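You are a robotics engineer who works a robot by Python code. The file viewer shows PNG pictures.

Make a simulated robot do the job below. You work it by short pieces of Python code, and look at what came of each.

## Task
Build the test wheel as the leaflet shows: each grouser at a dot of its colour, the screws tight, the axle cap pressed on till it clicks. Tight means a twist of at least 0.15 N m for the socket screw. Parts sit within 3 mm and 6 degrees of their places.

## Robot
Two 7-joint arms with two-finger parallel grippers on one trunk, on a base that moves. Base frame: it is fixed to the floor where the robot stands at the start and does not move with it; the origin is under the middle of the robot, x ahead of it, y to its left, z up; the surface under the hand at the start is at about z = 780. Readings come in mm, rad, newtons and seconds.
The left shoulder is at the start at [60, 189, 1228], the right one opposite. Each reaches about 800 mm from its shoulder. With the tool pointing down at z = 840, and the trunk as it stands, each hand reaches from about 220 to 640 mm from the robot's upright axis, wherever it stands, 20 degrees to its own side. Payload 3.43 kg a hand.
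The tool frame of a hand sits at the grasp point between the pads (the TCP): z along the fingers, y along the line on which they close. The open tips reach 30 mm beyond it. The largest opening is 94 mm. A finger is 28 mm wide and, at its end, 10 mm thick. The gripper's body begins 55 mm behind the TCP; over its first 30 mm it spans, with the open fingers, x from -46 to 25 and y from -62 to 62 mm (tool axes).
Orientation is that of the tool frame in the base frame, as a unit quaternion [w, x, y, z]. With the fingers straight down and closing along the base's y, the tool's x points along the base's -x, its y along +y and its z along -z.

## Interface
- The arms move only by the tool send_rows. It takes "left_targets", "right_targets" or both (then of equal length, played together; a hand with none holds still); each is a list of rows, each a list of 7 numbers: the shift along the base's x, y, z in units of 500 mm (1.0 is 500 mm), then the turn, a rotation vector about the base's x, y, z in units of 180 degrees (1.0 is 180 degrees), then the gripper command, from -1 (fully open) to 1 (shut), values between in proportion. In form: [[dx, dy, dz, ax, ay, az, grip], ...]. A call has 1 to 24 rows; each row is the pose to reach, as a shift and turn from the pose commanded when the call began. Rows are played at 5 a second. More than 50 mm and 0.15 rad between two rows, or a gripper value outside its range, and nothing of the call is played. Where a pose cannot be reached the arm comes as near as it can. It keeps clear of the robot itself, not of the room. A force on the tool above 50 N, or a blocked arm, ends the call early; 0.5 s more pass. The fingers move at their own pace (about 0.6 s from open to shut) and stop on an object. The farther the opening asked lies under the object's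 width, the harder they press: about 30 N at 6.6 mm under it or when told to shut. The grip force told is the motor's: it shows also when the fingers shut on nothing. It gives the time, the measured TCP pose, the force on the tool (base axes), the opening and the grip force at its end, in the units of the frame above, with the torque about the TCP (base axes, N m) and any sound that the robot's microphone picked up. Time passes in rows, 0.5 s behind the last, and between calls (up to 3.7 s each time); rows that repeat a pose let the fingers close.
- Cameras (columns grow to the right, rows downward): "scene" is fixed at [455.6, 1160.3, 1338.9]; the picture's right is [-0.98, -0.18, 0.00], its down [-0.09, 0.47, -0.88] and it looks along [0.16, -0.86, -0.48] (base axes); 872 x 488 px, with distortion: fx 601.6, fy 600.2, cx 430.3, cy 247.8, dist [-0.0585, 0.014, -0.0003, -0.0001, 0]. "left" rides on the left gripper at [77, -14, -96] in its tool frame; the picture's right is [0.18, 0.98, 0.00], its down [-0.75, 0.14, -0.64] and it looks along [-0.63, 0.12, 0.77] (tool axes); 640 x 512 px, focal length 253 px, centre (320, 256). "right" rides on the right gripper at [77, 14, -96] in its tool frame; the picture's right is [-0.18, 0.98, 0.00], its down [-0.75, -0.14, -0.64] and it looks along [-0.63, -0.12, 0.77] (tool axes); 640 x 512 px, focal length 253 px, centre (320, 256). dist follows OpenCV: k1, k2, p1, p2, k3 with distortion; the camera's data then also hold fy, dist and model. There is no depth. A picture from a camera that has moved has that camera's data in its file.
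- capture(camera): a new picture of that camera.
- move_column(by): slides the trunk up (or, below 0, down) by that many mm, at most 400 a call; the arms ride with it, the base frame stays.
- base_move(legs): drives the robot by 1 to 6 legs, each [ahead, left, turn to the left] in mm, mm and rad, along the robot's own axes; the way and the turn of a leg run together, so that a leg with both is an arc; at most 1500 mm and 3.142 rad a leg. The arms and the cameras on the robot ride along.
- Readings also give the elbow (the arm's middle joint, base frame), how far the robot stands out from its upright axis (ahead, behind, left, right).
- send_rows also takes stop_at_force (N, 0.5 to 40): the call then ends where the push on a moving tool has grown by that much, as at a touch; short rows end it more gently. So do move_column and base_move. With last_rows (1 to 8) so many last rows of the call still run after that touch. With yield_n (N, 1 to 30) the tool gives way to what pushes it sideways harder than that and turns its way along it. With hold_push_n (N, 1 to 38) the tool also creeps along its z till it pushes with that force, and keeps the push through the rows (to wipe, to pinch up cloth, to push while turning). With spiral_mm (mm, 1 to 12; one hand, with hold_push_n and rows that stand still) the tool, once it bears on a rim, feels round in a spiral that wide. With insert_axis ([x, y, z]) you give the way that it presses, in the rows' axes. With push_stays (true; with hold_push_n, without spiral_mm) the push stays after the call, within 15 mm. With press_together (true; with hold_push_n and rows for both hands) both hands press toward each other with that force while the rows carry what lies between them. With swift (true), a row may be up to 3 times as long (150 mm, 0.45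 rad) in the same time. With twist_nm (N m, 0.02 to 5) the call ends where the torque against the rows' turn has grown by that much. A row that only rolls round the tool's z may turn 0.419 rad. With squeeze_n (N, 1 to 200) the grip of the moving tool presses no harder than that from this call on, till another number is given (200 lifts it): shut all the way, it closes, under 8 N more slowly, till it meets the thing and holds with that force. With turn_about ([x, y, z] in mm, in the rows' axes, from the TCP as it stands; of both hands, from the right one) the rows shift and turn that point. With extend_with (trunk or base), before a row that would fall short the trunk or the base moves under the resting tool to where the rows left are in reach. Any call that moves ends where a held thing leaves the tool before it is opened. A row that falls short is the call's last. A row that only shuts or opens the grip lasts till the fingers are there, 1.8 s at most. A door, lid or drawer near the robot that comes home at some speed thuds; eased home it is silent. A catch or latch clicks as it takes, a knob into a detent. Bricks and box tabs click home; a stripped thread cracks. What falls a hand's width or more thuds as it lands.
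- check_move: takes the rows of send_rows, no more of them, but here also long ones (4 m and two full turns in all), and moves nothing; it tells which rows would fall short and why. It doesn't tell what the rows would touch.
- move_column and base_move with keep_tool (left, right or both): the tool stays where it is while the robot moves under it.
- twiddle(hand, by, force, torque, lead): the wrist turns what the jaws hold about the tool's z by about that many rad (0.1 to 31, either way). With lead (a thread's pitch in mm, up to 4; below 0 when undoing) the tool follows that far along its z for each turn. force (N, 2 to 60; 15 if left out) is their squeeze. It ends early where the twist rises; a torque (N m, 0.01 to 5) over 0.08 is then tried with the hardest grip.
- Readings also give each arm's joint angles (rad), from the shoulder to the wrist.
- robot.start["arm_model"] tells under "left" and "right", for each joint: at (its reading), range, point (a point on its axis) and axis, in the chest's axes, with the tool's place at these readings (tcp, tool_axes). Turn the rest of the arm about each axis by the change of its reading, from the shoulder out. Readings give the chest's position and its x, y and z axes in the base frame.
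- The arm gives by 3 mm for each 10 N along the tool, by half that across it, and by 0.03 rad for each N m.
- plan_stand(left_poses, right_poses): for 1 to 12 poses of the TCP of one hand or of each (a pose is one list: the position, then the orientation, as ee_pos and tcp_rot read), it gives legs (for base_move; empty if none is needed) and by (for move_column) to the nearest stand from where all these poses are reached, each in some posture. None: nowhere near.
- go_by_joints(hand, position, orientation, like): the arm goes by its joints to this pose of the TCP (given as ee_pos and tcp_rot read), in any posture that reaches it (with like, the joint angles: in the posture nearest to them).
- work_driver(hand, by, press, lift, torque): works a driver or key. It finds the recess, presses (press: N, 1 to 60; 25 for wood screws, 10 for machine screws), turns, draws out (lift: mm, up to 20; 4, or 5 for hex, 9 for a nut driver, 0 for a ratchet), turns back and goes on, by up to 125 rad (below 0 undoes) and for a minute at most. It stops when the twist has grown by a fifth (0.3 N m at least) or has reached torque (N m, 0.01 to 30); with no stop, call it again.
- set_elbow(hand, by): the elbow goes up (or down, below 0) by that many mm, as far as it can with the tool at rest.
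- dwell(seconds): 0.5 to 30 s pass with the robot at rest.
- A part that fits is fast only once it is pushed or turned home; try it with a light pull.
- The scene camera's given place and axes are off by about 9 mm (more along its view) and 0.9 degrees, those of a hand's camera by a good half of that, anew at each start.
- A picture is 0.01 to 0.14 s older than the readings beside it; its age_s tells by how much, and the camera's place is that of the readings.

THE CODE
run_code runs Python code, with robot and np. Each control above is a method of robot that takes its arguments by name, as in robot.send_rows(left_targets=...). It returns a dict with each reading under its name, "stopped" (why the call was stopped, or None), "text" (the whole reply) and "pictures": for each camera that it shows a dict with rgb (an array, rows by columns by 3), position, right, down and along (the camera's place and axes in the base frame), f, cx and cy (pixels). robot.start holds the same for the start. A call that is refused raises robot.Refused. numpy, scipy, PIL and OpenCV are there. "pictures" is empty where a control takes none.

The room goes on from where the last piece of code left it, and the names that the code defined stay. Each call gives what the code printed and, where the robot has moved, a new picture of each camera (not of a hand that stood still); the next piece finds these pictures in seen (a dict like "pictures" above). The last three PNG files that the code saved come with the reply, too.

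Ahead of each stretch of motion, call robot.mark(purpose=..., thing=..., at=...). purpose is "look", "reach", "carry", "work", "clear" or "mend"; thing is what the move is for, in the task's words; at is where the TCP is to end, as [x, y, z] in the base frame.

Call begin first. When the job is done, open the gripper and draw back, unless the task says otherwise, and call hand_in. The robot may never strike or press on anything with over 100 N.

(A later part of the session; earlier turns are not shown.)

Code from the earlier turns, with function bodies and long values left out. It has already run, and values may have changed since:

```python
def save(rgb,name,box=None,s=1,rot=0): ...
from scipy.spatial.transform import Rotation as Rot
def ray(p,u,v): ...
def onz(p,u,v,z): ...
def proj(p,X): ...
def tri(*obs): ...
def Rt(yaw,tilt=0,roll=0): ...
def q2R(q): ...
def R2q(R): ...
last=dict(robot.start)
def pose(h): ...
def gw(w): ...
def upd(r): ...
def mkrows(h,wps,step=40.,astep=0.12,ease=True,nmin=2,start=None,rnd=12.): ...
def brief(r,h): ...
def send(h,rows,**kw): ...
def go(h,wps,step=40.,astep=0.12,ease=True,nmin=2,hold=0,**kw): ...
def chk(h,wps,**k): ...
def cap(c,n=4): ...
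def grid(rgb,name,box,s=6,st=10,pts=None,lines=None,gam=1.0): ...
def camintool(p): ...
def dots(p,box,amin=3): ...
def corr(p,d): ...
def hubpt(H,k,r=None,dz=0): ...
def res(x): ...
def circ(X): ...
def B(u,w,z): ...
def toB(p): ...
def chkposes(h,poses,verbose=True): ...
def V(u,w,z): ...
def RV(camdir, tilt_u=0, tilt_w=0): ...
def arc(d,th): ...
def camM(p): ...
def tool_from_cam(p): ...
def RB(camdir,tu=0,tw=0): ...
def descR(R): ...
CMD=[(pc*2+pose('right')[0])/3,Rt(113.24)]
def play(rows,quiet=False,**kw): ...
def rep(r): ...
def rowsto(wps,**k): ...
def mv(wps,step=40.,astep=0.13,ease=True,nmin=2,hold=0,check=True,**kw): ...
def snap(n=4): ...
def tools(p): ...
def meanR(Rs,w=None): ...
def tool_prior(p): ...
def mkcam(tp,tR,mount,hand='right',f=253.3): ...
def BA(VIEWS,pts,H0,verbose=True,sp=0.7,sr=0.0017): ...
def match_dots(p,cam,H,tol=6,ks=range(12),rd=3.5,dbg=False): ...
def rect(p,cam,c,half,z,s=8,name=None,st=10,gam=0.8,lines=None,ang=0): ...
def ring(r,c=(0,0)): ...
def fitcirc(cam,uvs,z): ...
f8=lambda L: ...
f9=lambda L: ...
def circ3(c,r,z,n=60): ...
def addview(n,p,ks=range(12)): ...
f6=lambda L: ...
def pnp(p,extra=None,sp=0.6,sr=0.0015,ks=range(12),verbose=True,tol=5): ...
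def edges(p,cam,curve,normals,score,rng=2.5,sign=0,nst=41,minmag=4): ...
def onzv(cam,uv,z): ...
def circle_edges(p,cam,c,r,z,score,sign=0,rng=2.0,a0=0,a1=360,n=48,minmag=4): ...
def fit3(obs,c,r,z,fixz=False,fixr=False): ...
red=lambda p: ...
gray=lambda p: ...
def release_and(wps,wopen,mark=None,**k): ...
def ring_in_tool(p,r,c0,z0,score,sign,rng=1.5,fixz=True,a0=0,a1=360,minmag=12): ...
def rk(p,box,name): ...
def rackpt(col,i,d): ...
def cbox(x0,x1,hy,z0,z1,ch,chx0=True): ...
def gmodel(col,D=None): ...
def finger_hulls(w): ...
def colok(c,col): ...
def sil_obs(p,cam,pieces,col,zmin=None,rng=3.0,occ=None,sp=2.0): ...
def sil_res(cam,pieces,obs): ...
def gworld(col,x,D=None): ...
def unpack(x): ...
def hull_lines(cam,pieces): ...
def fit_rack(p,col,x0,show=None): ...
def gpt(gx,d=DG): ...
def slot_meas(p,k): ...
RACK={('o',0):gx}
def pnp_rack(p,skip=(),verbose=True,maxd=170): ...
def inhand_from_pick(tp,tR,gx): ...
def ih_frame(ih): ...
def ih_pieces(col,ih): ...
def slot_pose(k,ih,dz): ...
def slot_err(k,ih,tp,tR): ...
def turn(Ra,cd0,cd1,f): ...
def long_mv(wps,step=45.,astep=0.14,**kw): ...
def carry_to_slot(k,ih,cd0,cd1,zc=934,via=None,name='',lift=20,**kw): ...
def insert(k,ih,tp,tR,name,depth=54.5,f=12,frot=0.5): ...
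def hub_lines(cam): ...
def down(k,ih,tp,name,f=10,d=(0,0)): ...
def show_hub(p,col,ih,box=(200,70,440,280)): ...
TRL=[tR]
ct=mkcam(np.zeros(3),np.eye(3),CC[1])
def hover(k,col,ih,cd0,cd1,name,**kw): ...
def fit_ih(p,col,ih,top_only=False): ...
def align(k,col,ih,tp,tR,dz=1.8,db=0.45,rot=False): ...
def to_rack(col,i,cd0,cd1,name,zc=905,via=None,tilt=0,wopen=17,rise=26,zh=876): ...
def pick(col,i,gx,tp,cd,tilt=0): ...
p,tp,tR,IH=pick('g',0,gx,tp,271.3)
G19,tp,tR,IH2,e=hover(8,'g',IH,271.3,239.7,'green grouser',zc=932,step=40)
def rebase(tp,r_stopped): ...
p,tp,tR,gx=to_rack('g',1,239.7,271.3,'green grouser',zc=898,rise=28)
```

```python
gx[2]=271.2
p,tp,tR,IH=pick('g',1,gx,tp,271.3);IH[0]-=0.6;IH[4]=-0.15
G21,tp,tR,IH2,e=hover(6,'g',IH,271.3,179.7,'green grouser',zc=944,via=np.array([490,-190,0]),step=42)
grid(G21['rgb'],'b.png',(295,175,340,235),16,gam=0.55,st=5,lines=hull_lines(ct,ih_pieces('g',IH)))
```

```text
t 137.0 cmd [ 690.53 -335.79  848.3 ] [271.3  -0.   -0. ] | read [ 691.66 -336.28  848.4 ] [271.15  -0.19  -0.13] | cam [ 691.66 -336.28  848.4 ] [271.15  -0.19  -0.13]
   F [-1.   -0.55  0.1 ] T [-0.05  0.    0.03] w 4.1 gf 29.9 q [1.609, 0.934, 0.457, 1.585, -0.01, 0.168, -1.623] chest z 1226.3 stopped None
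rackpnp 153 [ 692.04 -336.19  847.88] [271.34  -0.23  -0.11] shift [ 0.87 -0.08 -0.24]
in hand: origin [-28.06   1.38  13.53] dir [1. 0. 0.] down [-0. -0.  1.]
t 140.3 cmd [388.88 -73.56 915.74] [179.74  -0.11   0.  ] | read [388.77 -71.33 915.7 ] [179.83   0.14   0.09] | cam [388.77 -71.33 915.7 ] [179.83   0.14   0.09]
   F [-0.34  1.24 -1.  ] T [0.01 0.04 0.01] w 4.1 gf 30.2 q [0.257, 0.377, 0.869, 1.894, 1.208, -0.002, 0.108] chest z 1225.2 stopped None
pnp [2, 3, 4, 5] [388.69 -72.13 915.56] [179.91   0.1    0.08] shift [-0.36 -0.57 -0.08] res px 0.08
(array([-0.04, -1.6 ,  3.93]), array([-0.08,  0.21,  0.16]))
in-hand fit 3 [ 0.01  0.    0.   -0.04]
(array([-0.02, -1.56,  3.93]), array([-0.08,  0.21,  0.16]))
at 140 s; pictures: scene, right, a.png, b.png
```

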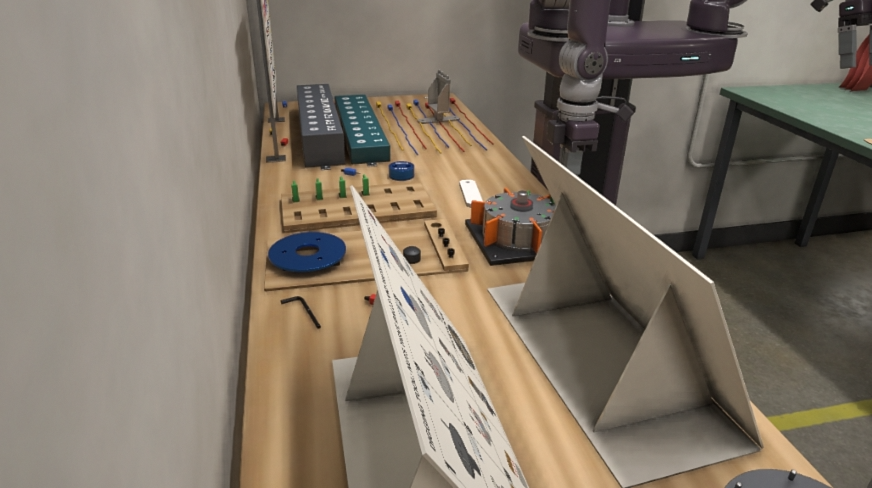

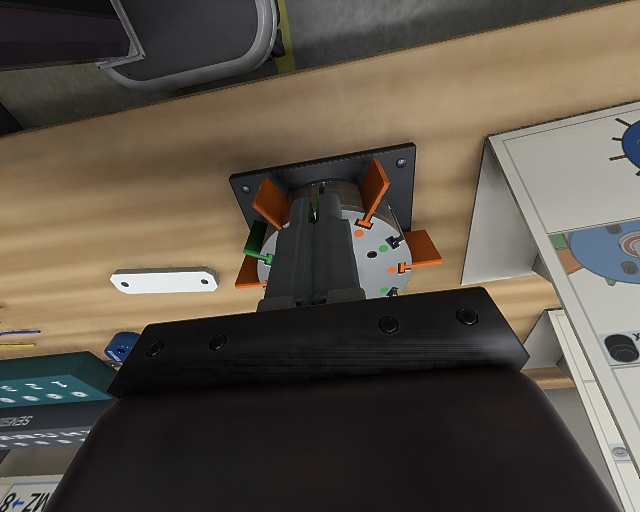

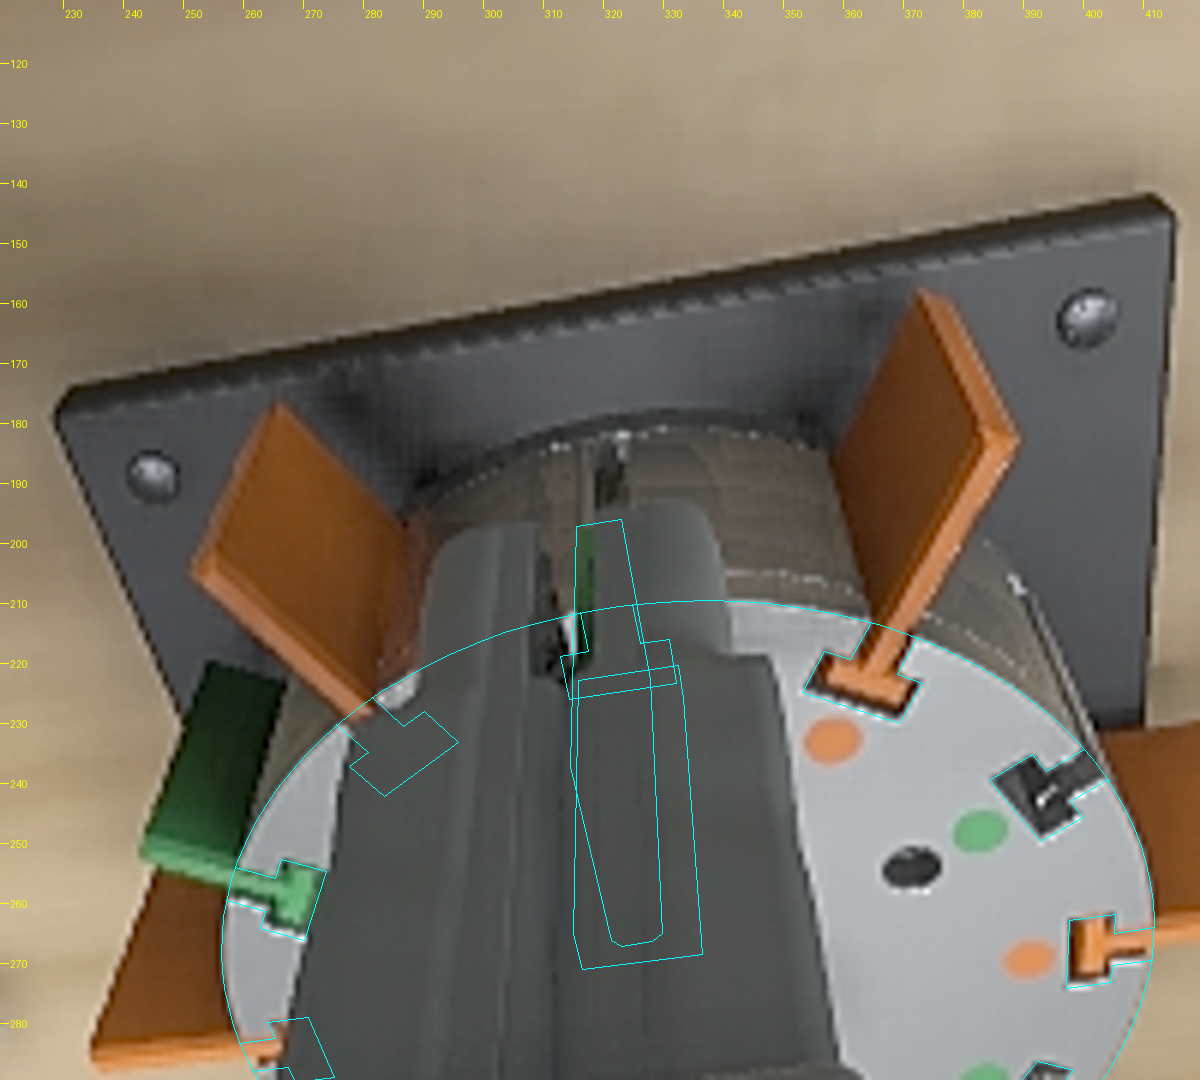

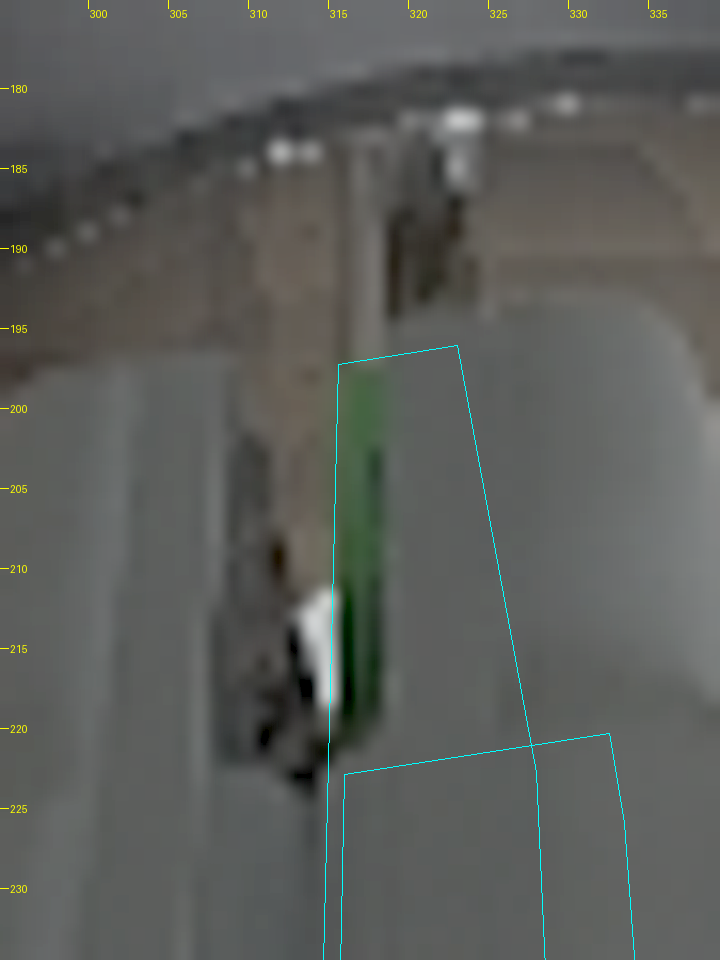

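```python
def finish(k,col,ih,tp,tR,name):
    e=slot_err(k,ih,tp,tR)[0]
    for _ in range(2):
        if np.abs(e[:2]).max()<1.0: break
        p,tp,tR,e=align(k,col,ih,tp,tR,dz=max(1.8,min(2.4,e[2]-0.5)),db=0.55)
    assert np.abs(e[:2]).max()<1.1
    TRL[0]=tR
    p,tp,tR,e=down(k,ih,tp,name,d=-0.5*e[:2]*(np.abs(e[:2])>0.4),f=9)
    return p,tp,tR,e
G22,tp,tR,e=finish(6,'g',IH,tp,tR,'green grouser')
```

```text
t 141.0 cmd [388.66 -73.18 914.03] [179.74  -0.11   0.  ] | read [389.53 -74.6  914.4 ] [179.97   0.14   0.09] | cam [389.53 -74.6  914.4 ] [179.97   0.14   0.09]
   F [ 0.17  0.14 -0.7 ] T [ 0.01 -0.03  0.01] w 4.1 gf 30.3 q [0.258, 0.368, 0.892, 1.878, 1.206, -0.002, 0.106] chest z 1225.2 stopped None
pnp [2, 3, 4, 5] [388.49 -73.15 913.82] [179.96   0.1    0.13] shift [-0.77  0.82 -0.22] res px 0.04
(array([ 0.16, -0.66,  2.19]), array([-0.13,  0.21,  0.21]))
t 144.3 cmd [388.49 -73.48 857.63] [179.74  -0.11   0.  ] | read [388.07 -73.2  861.3 ] [179.83   0.14   0.09] | cam [388.07 -73.2  861.3 ] [179.83   0.14   0.09]
   F [ 1.72 -0.31  0.1 ] T [-0.1  -0.02 -0.03] w 4.1 gf 30.2 q [0.257, 0.393, 1.18, 1.567, 1.197, -0.002, 0.119] chest z 1225.1 stopped stopped in row 13 (right hand): the force on the tool changed by as much as was asked; the commanded pose now lies on the row's line, as far along as the tool got
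  >> stopped in row 13 (right hand): the force on the tool changed by as much as was asked; the commanded pose now lies on the row's line, as far along as the tool got
pnp [5] [388.15 -73.15 862.04] [179.85   0.09   0.14] shift [-0.36  0.25 -0.33] res px 0.03
slot err [  0.52  -0.61 -49.6 ] [-0.14  0.2   0.1 ]
at 144 s; pictures: scene, right
```

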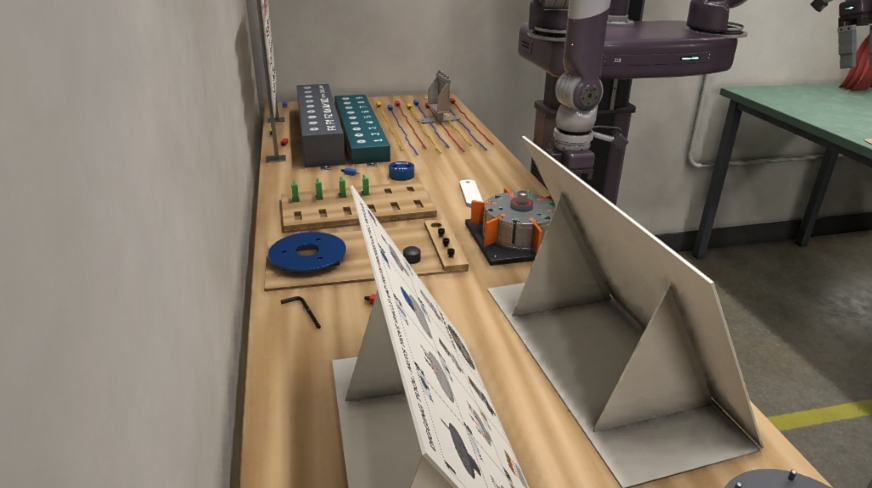

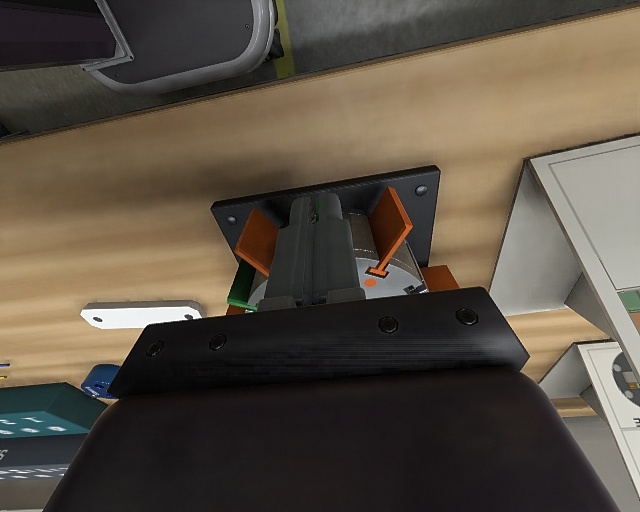

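```python
rebase(tp,last['stopped'])
p,tp,tR,gx=to_rack('g',2,179.7,271.3,'green grouser',zc=918,rise=34)
```

```text
t 148.6 cmd [ 740.42 -334.53  876.  ] [271.3  -0.    0. ] | read [ 741.03 -337.22  874.6 ] [270.99  -0.29   0.22] | cam [ 741.03 -337.22  874.6 ] [270.99  -0.29   0.22]
   F [0.08 0.95 0.  ] T [0.04 0.02 0.03] w 29.8 gf 0.1 q [1.609, 0.963, 0.368, 1.459, 0.007, 0.353, -1.634] chest z 1228.5 stopped None
rackpnp 155 [ 741.1  -337.22  876.18] [271.04  -0.29   0.12] shift [-0.07 -0.86  1.15]
grouser [ 739.85 -306.88  271.65] 39 0.16 map [ 739.84 -307.04  271.2 ]
at 149 s; pictures: scene, right, a.png
```

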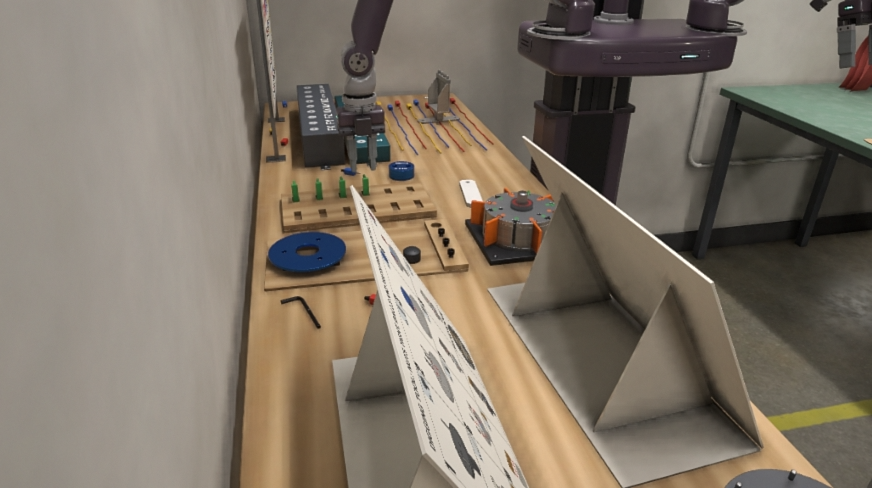

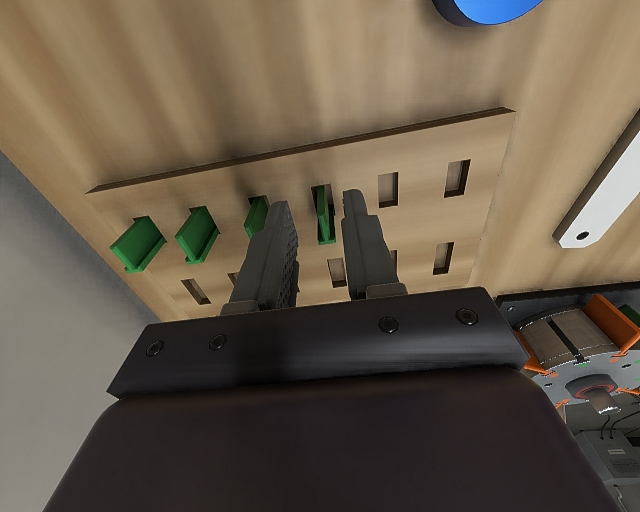

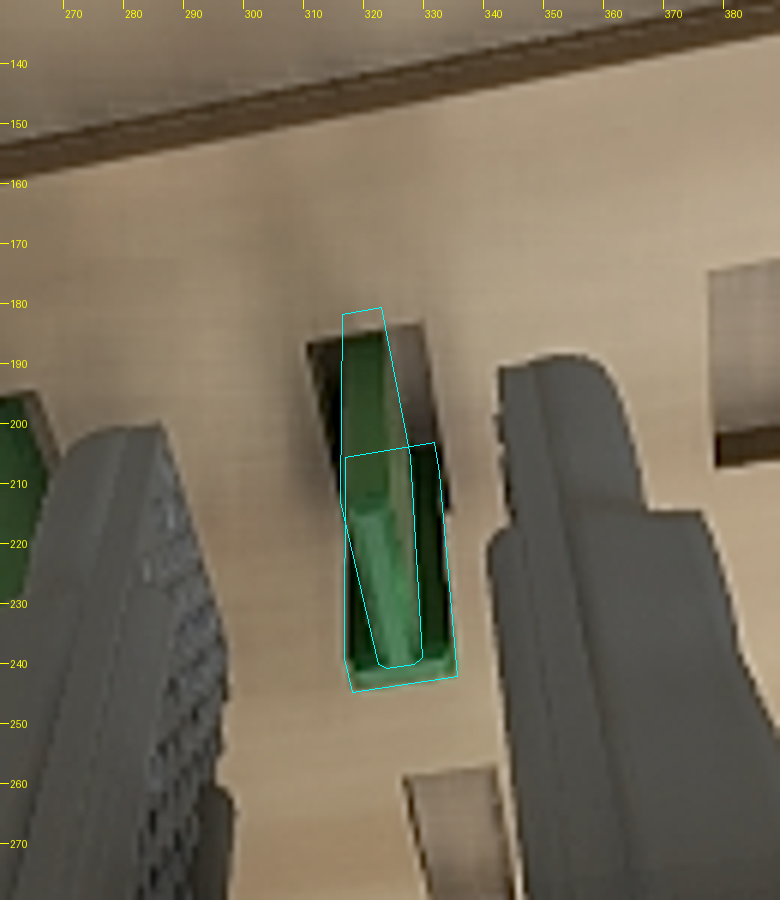

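```python
gx[2]=271.2
CMD[0]=CMD[0]+0.3*(tp-CMD[0])
p,tp,tR,IH=pick('g',2,gx,tp,271.3);IH[0]-=0.6;IH[4]=-0.15
def carry_smooth(k,ih,cd0,cd1,name,zc,dz=4.0,n=20,lift=(8,22),ndown=2,ztop=None):
    pe,Re=slot_pose(k,ih,dz);R0_=CMD[1];robot.mark(purpose="carry",thing=name,at=(pe-[0,0,50+dz]).tolist())
    rows=[[*((-R0_[:,2]*z)/500).tolist(),0,0,0,1.0] for z in lift];ps=CMD[0]-R0_[:,2]*lift[-1]
    rv=Rot.from_matrix(Re@R0_.T).as_rotvec()
    if rv[2]*(cd1-cd0)<0 and abs(cd1-cd0)>90: rv=rv*(1-2*np.pi/np.linalg.norm(rv))
    wa=np.minimum(1,np.minimum(np.arange(n)*.3+.7,np.arange(n)[::-1]*.3+.6));fa=np.cumsum(wa)/wa.sum();zt=ztop or zc
    for i in range(n):
        s=(i+1)/n;f=s*s*(3-2*s);q=ps+(pe-ps)*f;q[2]=ps[2]+(zc-ps[2])*np.sin(min(1,s/0.55)*np.pi/2)-(zc-zt)*max(0,(s-0.8)/0.2)**2
        rows.append([*((q-CMD[0])/500).tolist(),*(rv*fa[i]/np.pi).tolist(),1.0])
    for f in ((0.7,1.0) if ndown==2 else (0.5,0.85,1.0)):
        q=pe.copy();q[2]=zt+(pe[2]-zt)*f;rows.append([*((q-CMD[0])/500).tolist(),*(rv/np.pi).tolist(),1.0])
    t=robot.check_move(right_targets=rows)['text'];assert t.startswith('every'),t
    return play(rows)
def look_slot(k,col,ih):
    p=snap();tp,tR=pnp(p);print(slot_err(k,ih,tp,tR));ih2=fit_ih(p,col,ih) if ih[3]<0 else ih;e=slot_err(k,ih2,tp,tR);print(e);TRL[0]=tR
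    show_hub(p,col,ih2,box=(220,110,420,290));return p,tp,tR,ih2,e[0]
carry_smooth(4,IH,271.3,119.7,'green grouser',zc=954,ztop=940)
G23,tp,tR,IH,e=look_slot(4,'g',IH)
grid(G23['rgb'],'b.png',(295,175,340,235),12,gam=0.55,st=5,lines=hull_lines(ct,ih_pieces('g',IH)))
```

```text
t 150.6 cmd [ 740.43 -334.48  848.3 ] [271.3  -0.   -0. ] | read [ 741.04 -334.18  847.6 ] [270.89  -0.16   0.03] | cam [ 741.04 -334.18  847.6 ] [270.89  -0.16   0.03]
   F [ 0.08 -0.58 -0.6 ] T [0.   0.   0.06] w 3.8 gf 30.0 q [1.602, 1.042, 0.377, 1.403, 0.005, 0.321, -1.623] chest z 1228.5 stopped None
rackpnp 163 [ 740.9  -333.97  847.82] [271.02  -0.22   0.01] shift [ 0.26  0.19 -0.31]
in hand: origin [-27.1    0.52  13.53] dir [ 1. -0. -0.] down [ 0. -0.  1.]
t 156.5 cmd [433.33   0.74 915.68] [119.74   0.01  -0.02] | read [433.44   1.86 915.5 ] [119.93   0.01  -0.16] | cam [433.44   1.86 915.5 ] [119.93   0.01  -0.16]
   F [ 0.29 -0.34  0.  ] T [ 0.   -0.02  0.  ] w 3.8 gf 29.9 q [0.326, 0.675, 0.506, 1.789, -0.021, 0.171, 2.313] chest z 1228.3 stopped None
pnp [0, 1, 2, 3] [432.98   1.97 915.85] [119.92   0.05  -0.12] shift [-0.09  0.21 -0.13] res px 0.04
(array([ 1.12, -0.37,  4.23]), array([0.02, 0.11, 0.17]))
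(array([ 1.12, -0.37,  4.23]), array([0.02, 0.11, 0.17]))
at 157 s; pictures: scene, right, a.png, b.png
```

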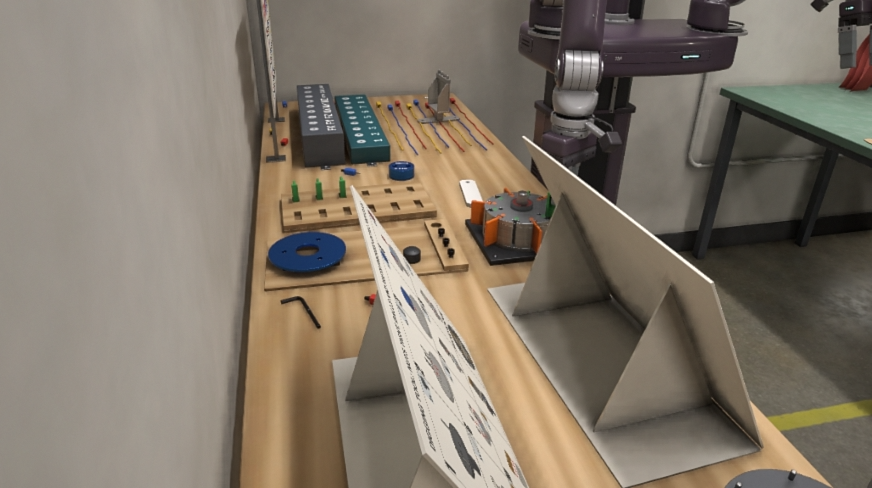

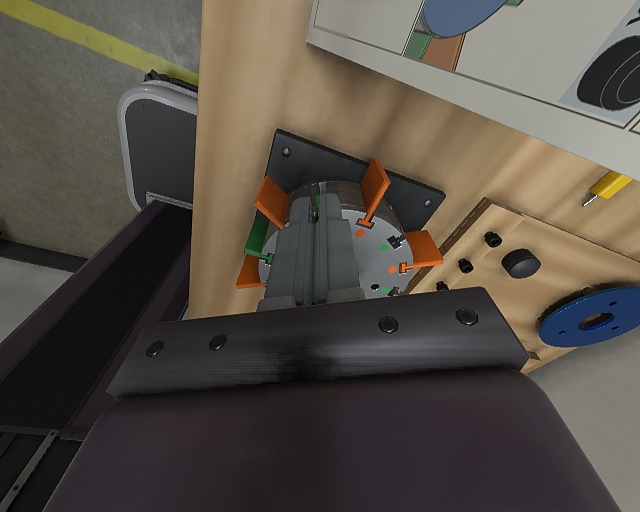

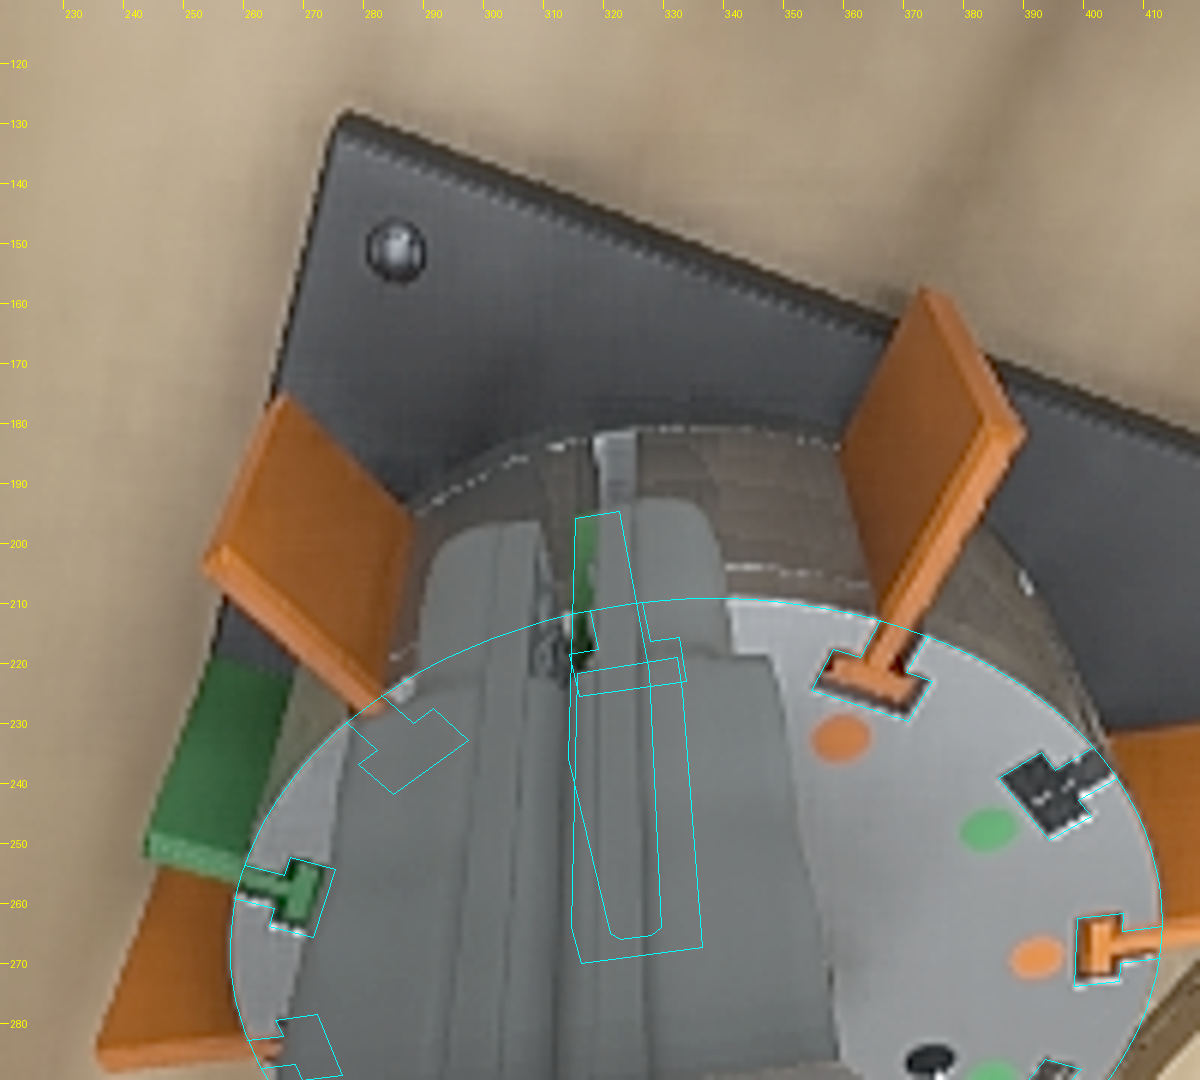

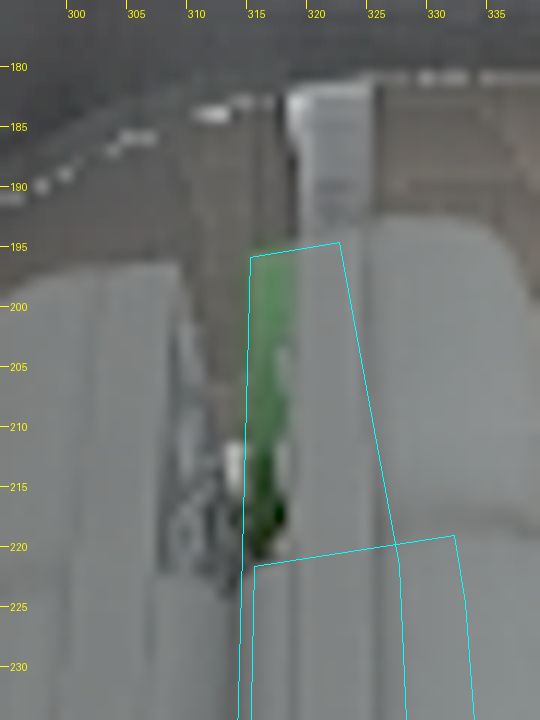

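```python
IH[0]+=0.15
G24,tp,tR,e=finish(4,'g',IH,tp,tR,'green grouser')
```

```text
t 157.3 cmd [433.16   1.21 914.02] [119.74   0.01  -0.02] | read [432.26   0.41 913.  ] [119.93   0.02  -0.32] | cam [432.26   0.41 913.  ] [119.93   0.02  -0.32]
   F [-0.18  0.08 -0.2 ] T [-0.02  0.01 -0.01] w 3.8 gf 29.9 q [0.328, 0.681, 0.508, 1.787, -0.021, 0.169, 2.313] chest z 1228.3 stopped None
pnp [0, 1, 2, 3] [433.68   0.86 913.68] [119.95   0.06  -0.23] shift [0.37 0.93 0.19] res px 0.13
(array([-0.15, -0.4 ,  2.11]), array([0.06, 0.21, 0.21]))
t 160.7 cmd [433.5    0.76 857.57] [119.74   0.01  -0.02] | read [432.93  -0.32 861.3 ] [119.93   0.02  -0.32] | cam [432.93  -0.32 861.3 ] [119.93   0.02  -0.32]
   F [ 0.53  0.21 -0.4 ] T [ 0.02 -0.02  0.01] w 3.8 gf 30.5 q [0.328, 0.831, 0.543, 1.677, -0.04, 0.093, 2.33] chest z 1228.2 stopped stopped in row 13 (right hand): the force on the tool changed by as much as was asked; the commanded pose now lies on the row's line, as far along as the tool got
  >> stopped in row 13 (right hand): the force on the tool changed by as much as was asked; the commanded pose now lies on the row's line, as far along as the tool got
pnp [3] [433.58   0.91 861.67] [119.89   0.09  -0.21] shift [-0.04  0.37 -0.38] res px 0.03
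slot err [ -0.05  -0.34 -49.91] [0.03 0.2  0.15]
at 161 s; pictures: scene, right
```

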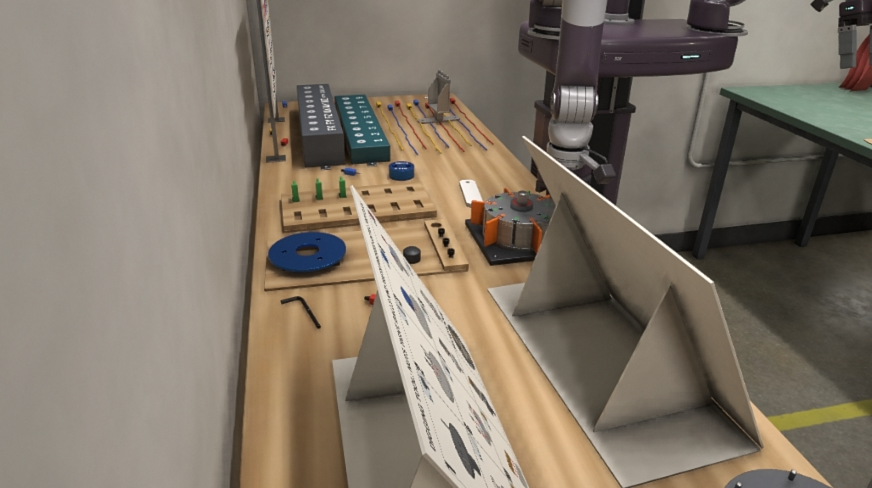

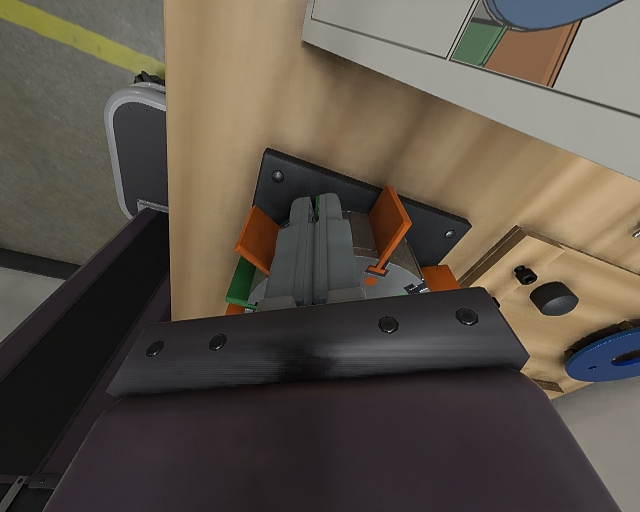

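```python
rebase(tp,last['stopped'])
p,tp,tR,gx=to_rack('g',3,119.7,91.3,'green grouser',zc=924,rise=50)
```

```text
t 165.4 cmd [ 790.4  -333.31  876.  ] [91.3  0.   0. ] | read [ 791.11 -333.25  874.2 ] [91.3  -0.03 -0.16] | cam [ 791.11 -333.25  874.2 ] [91.3  -0.03 -0.16]
   F [-0.53 -0.97  0.1 ] T [-0.02 -0.   -0.01] w 29.9 gf 0.1 q [1.595, 1.089, 0.29, 1.248, -0.003, 0.515, 1.525] chest z 1229.6 stopped None
rackpnp 163 [ 790.47 -333.8   875.83] [91.37 -0.06 -0.08] shift [-0.79 -1.08  1.17]
grouser [ 789.89 -305.75  270.9 ] 50 0.25 map [ 789.82 -305.82  271.2 ]
at 165 s; pictures: scene, right, a.png
```

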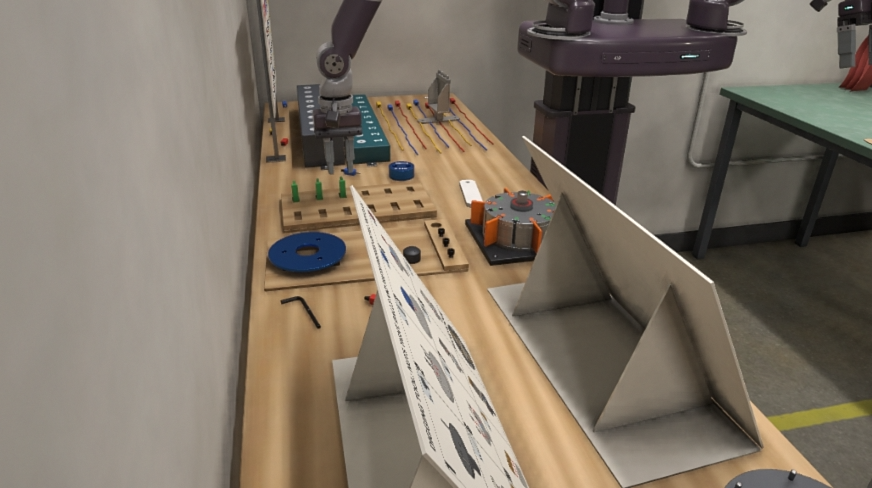

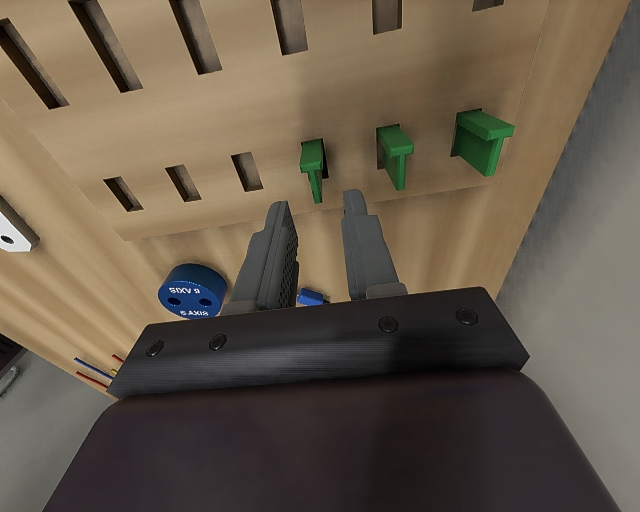

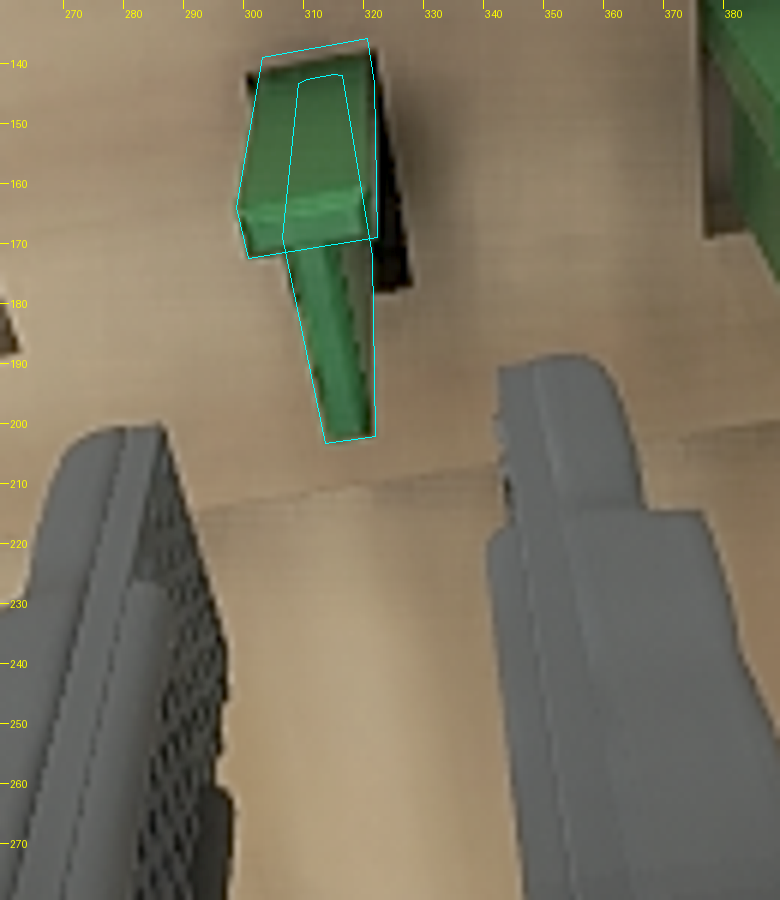

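```python
gx[2]=271.2
p,tp,tR,IH=pick('g',3,gx,tp,91.3)
carry_smooth(10,IH,91.3,119.7,'green grouser',zc=934,ztop=929,n=12)
G25,tp,tR,IH,e=look_slot(10,'g',IH)
```

```text
t 167.3 cmd [ 790.47 -333.35  848.3 ] [91.3  0.   0. ] | read [ 790.09 -332.59  847.2 ] [91.3  -0.19 -0.13] | cam [ 790.09 -332.59  847.2 ] [91.3  -0.19 -0.13]
   F [ 0.21 -0.53  0.1 ] T [-0.01  0.   -0.01] w 3.9 gf 29.8 q [1.595, 1.173, 0.288, 1.187, -0.003, 0.497, 1.525] chest z 1229.6 stopped None
rackpnp 139 [ 790.78 -333.52  847.8 ] [91.32 -0.35 -0.04] shift [ 0.09 -0.53  0.49]
in hand: origin [27.79 -0.17 13.49] dir [-1. -0.  0.] down [0.   0.01 1.  ]
in-hand fit 31 [ 0.14 -0.17  0.    0.09]
t 171.3 cmd [ 518.91 -148.95  915.49] [119.74   0.02  -0.03] | read [ 517.9  -147.88  916.3 ] [119.67   0.33  -0.14] | cam [ 517.9  -147.88  916.3 ] [119.67   0.33  -0.14]
   F [-0.16  0.39  0.  ] T [-0.04  0.04  0.02] w 3.9 gf 29.6 q [0.843, 0.586, 0.588, 2.053, 0.047, -0.089, 1.735] chest z 1231.7 stopped None
pnp [0, 7, 8, 9, 10, 11] [ 518.08 -148.    916.13] [119.68   0.35  -0.04] shift [ 0.13  0.42 -0.56] res px 0.14
(array([-1.06,  0.09,  4.55]), array([ 0.29, -0.17, -0.07]))
in-hand fit 61 [ 0.24 -0.44  0.07  0.11]
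(array([-1.36,  0.2 ,  5.  ]), array([ 0.29, -0.1 , -0.07]))
at 171 s; pictures: scene, right, a.png
```

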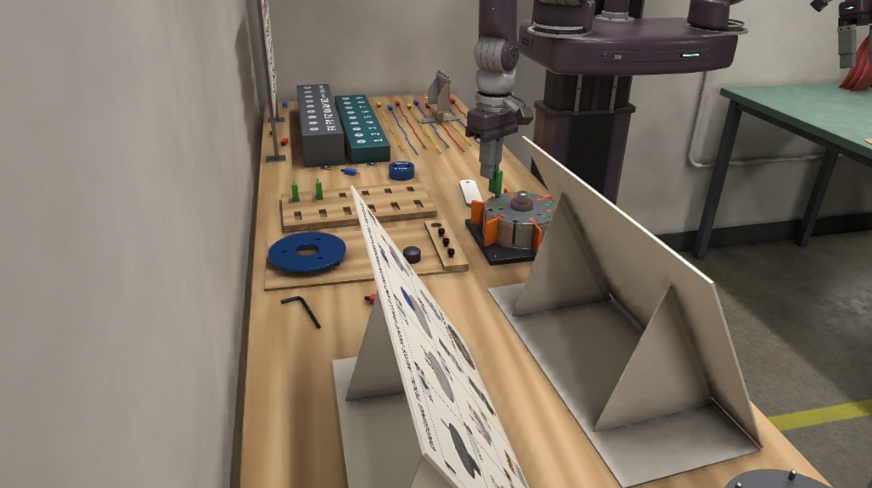

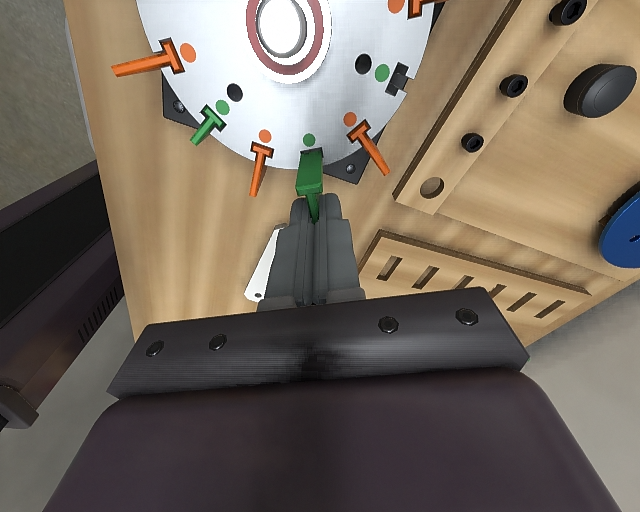

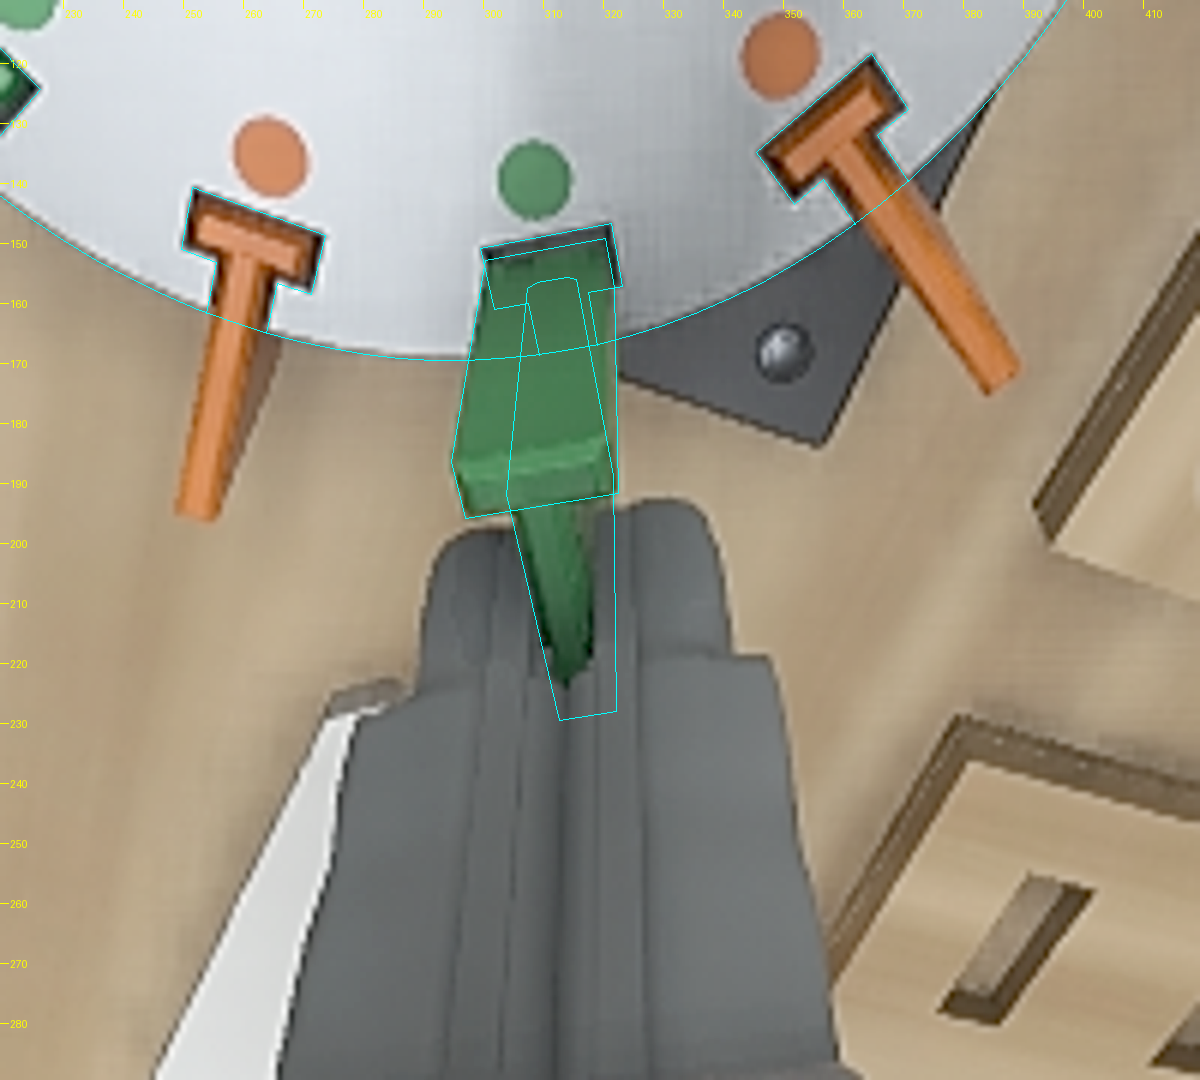

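```python
G26,tp,tR,e=finish(10,'g',IH,tp,tR,'green grouser')
```

```text
t 172.7 cmd [ 518.38 -148.77  913.53] [119.74   0.02  -0.03] | read [ 518.24 -149.88  912.4 ] [119.67   0.33  -0.14] | cam [ 518.24 -149.88  912.4 ] [119.67   0.33  -0.14]
   F [ 0.38 -0.38 -0.3 ] T [0. 0. 0.] w 3.9 gf 29.8 q [0.846, 0.607, 0.578, 2.058, 0.042, -0.101, 1.735] chest z 1231.7 stopped None
pnp [0, 7, 8, 9, 10, 11] [ 518.38 -149.29  912.54] [119.69   0.23  -0.1 ] shift [-0.3   0.29  0.21] res px 0.13
(array([-0.09, -0.34,  1.42]), array([ 0.15, -0.1 , -0.05]))
t 176.1 cmd [ 518.38 -149.29  857.13] [119.74   0.02  -0.03] | read [ 519.77 -149.12  860.9 ] [119.67   0.33  -0.14] | cam [ 519.77 -149.12  860.9 ] [119.67   0.33  -0.14]
   F [-0.85  2.33  1.1 ] T [ 0.    0.01 -0.03] w 3.9 gf 30.0 q [0.85, 0.803, 0.581, 1.95, 0.021, -0.195, 1.752] chest z 1232.3 stopped stopped in row 13 (right hand): the force on the tool changed by as much as was asked; the commanded pose now lies on the row's line, as far along as the tool got
  >> stopped in row 13 (right hand): the force on the tool changed by as much as was asked; the commanded pose now lies on the row's line, as far along as the tool got
pnp [0, 7, 8, 9, 10, 11] [ 519.38 -149.14  861.27] [119.68   0.25  -0.12] shift [-0.27  0.24 -0.33] res px 0.10
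slot err [  0.31   0.63 -49.87] [ 0.16 -0.12 -0.06]
at 176 s; pictures: scene, right
```

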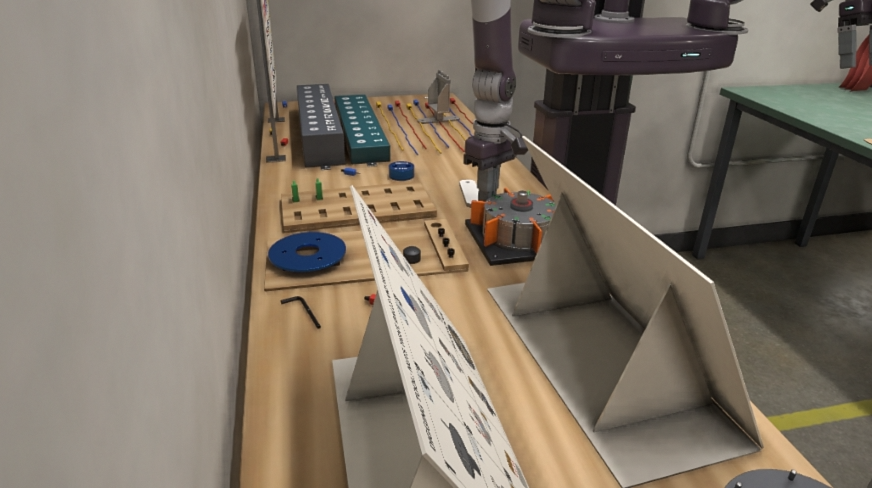

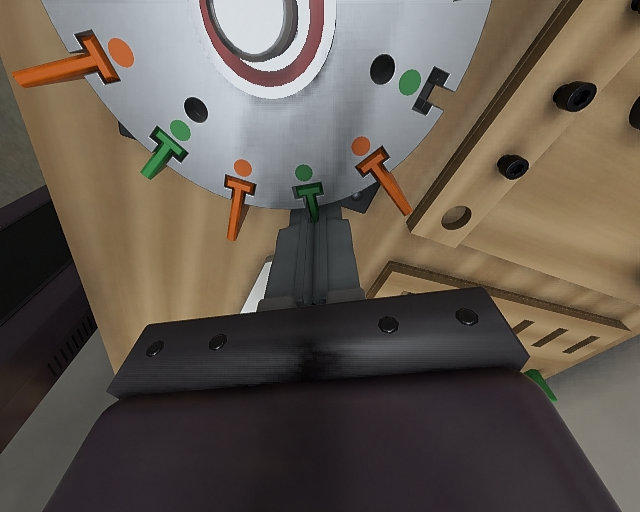

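```python
rebase(tp,last['stopped'])
p,tp,tR,gx=to_rack('g',4,119.7,91.3,'green grouser',zc=898,rise=28)
```

```text
t 180.0 cmd [ 840.38 -332.09  876.  ] [91.3  0.   0. ] | read [ 839.84 -333.15  874.2 ] [91.4   0.06 -0.09] | cam [ 839.84 -333.15  874.2 ] [91.4   0.06 -0.09]
   F [-0.13 -0.05  0.6 ] T [-0.01 -0.01 -0.01] w 29.8 gf 0.1 q [1.593, 1.271, 0.155, 1.014, -0.003, 0.698, 1.525] chest z 1228.9 stopped None
rackpnp 100 [ 839.78 -333.35  875.72] [91.41  0.08 -0.05] shift [-0.27  0.42  0.85]
grouser [ 839.92 -304.58  270.88] 51 0.29 map [ 839.8 -304.6  271.2]
at 180 s; pictures: scene, right, a.png
```

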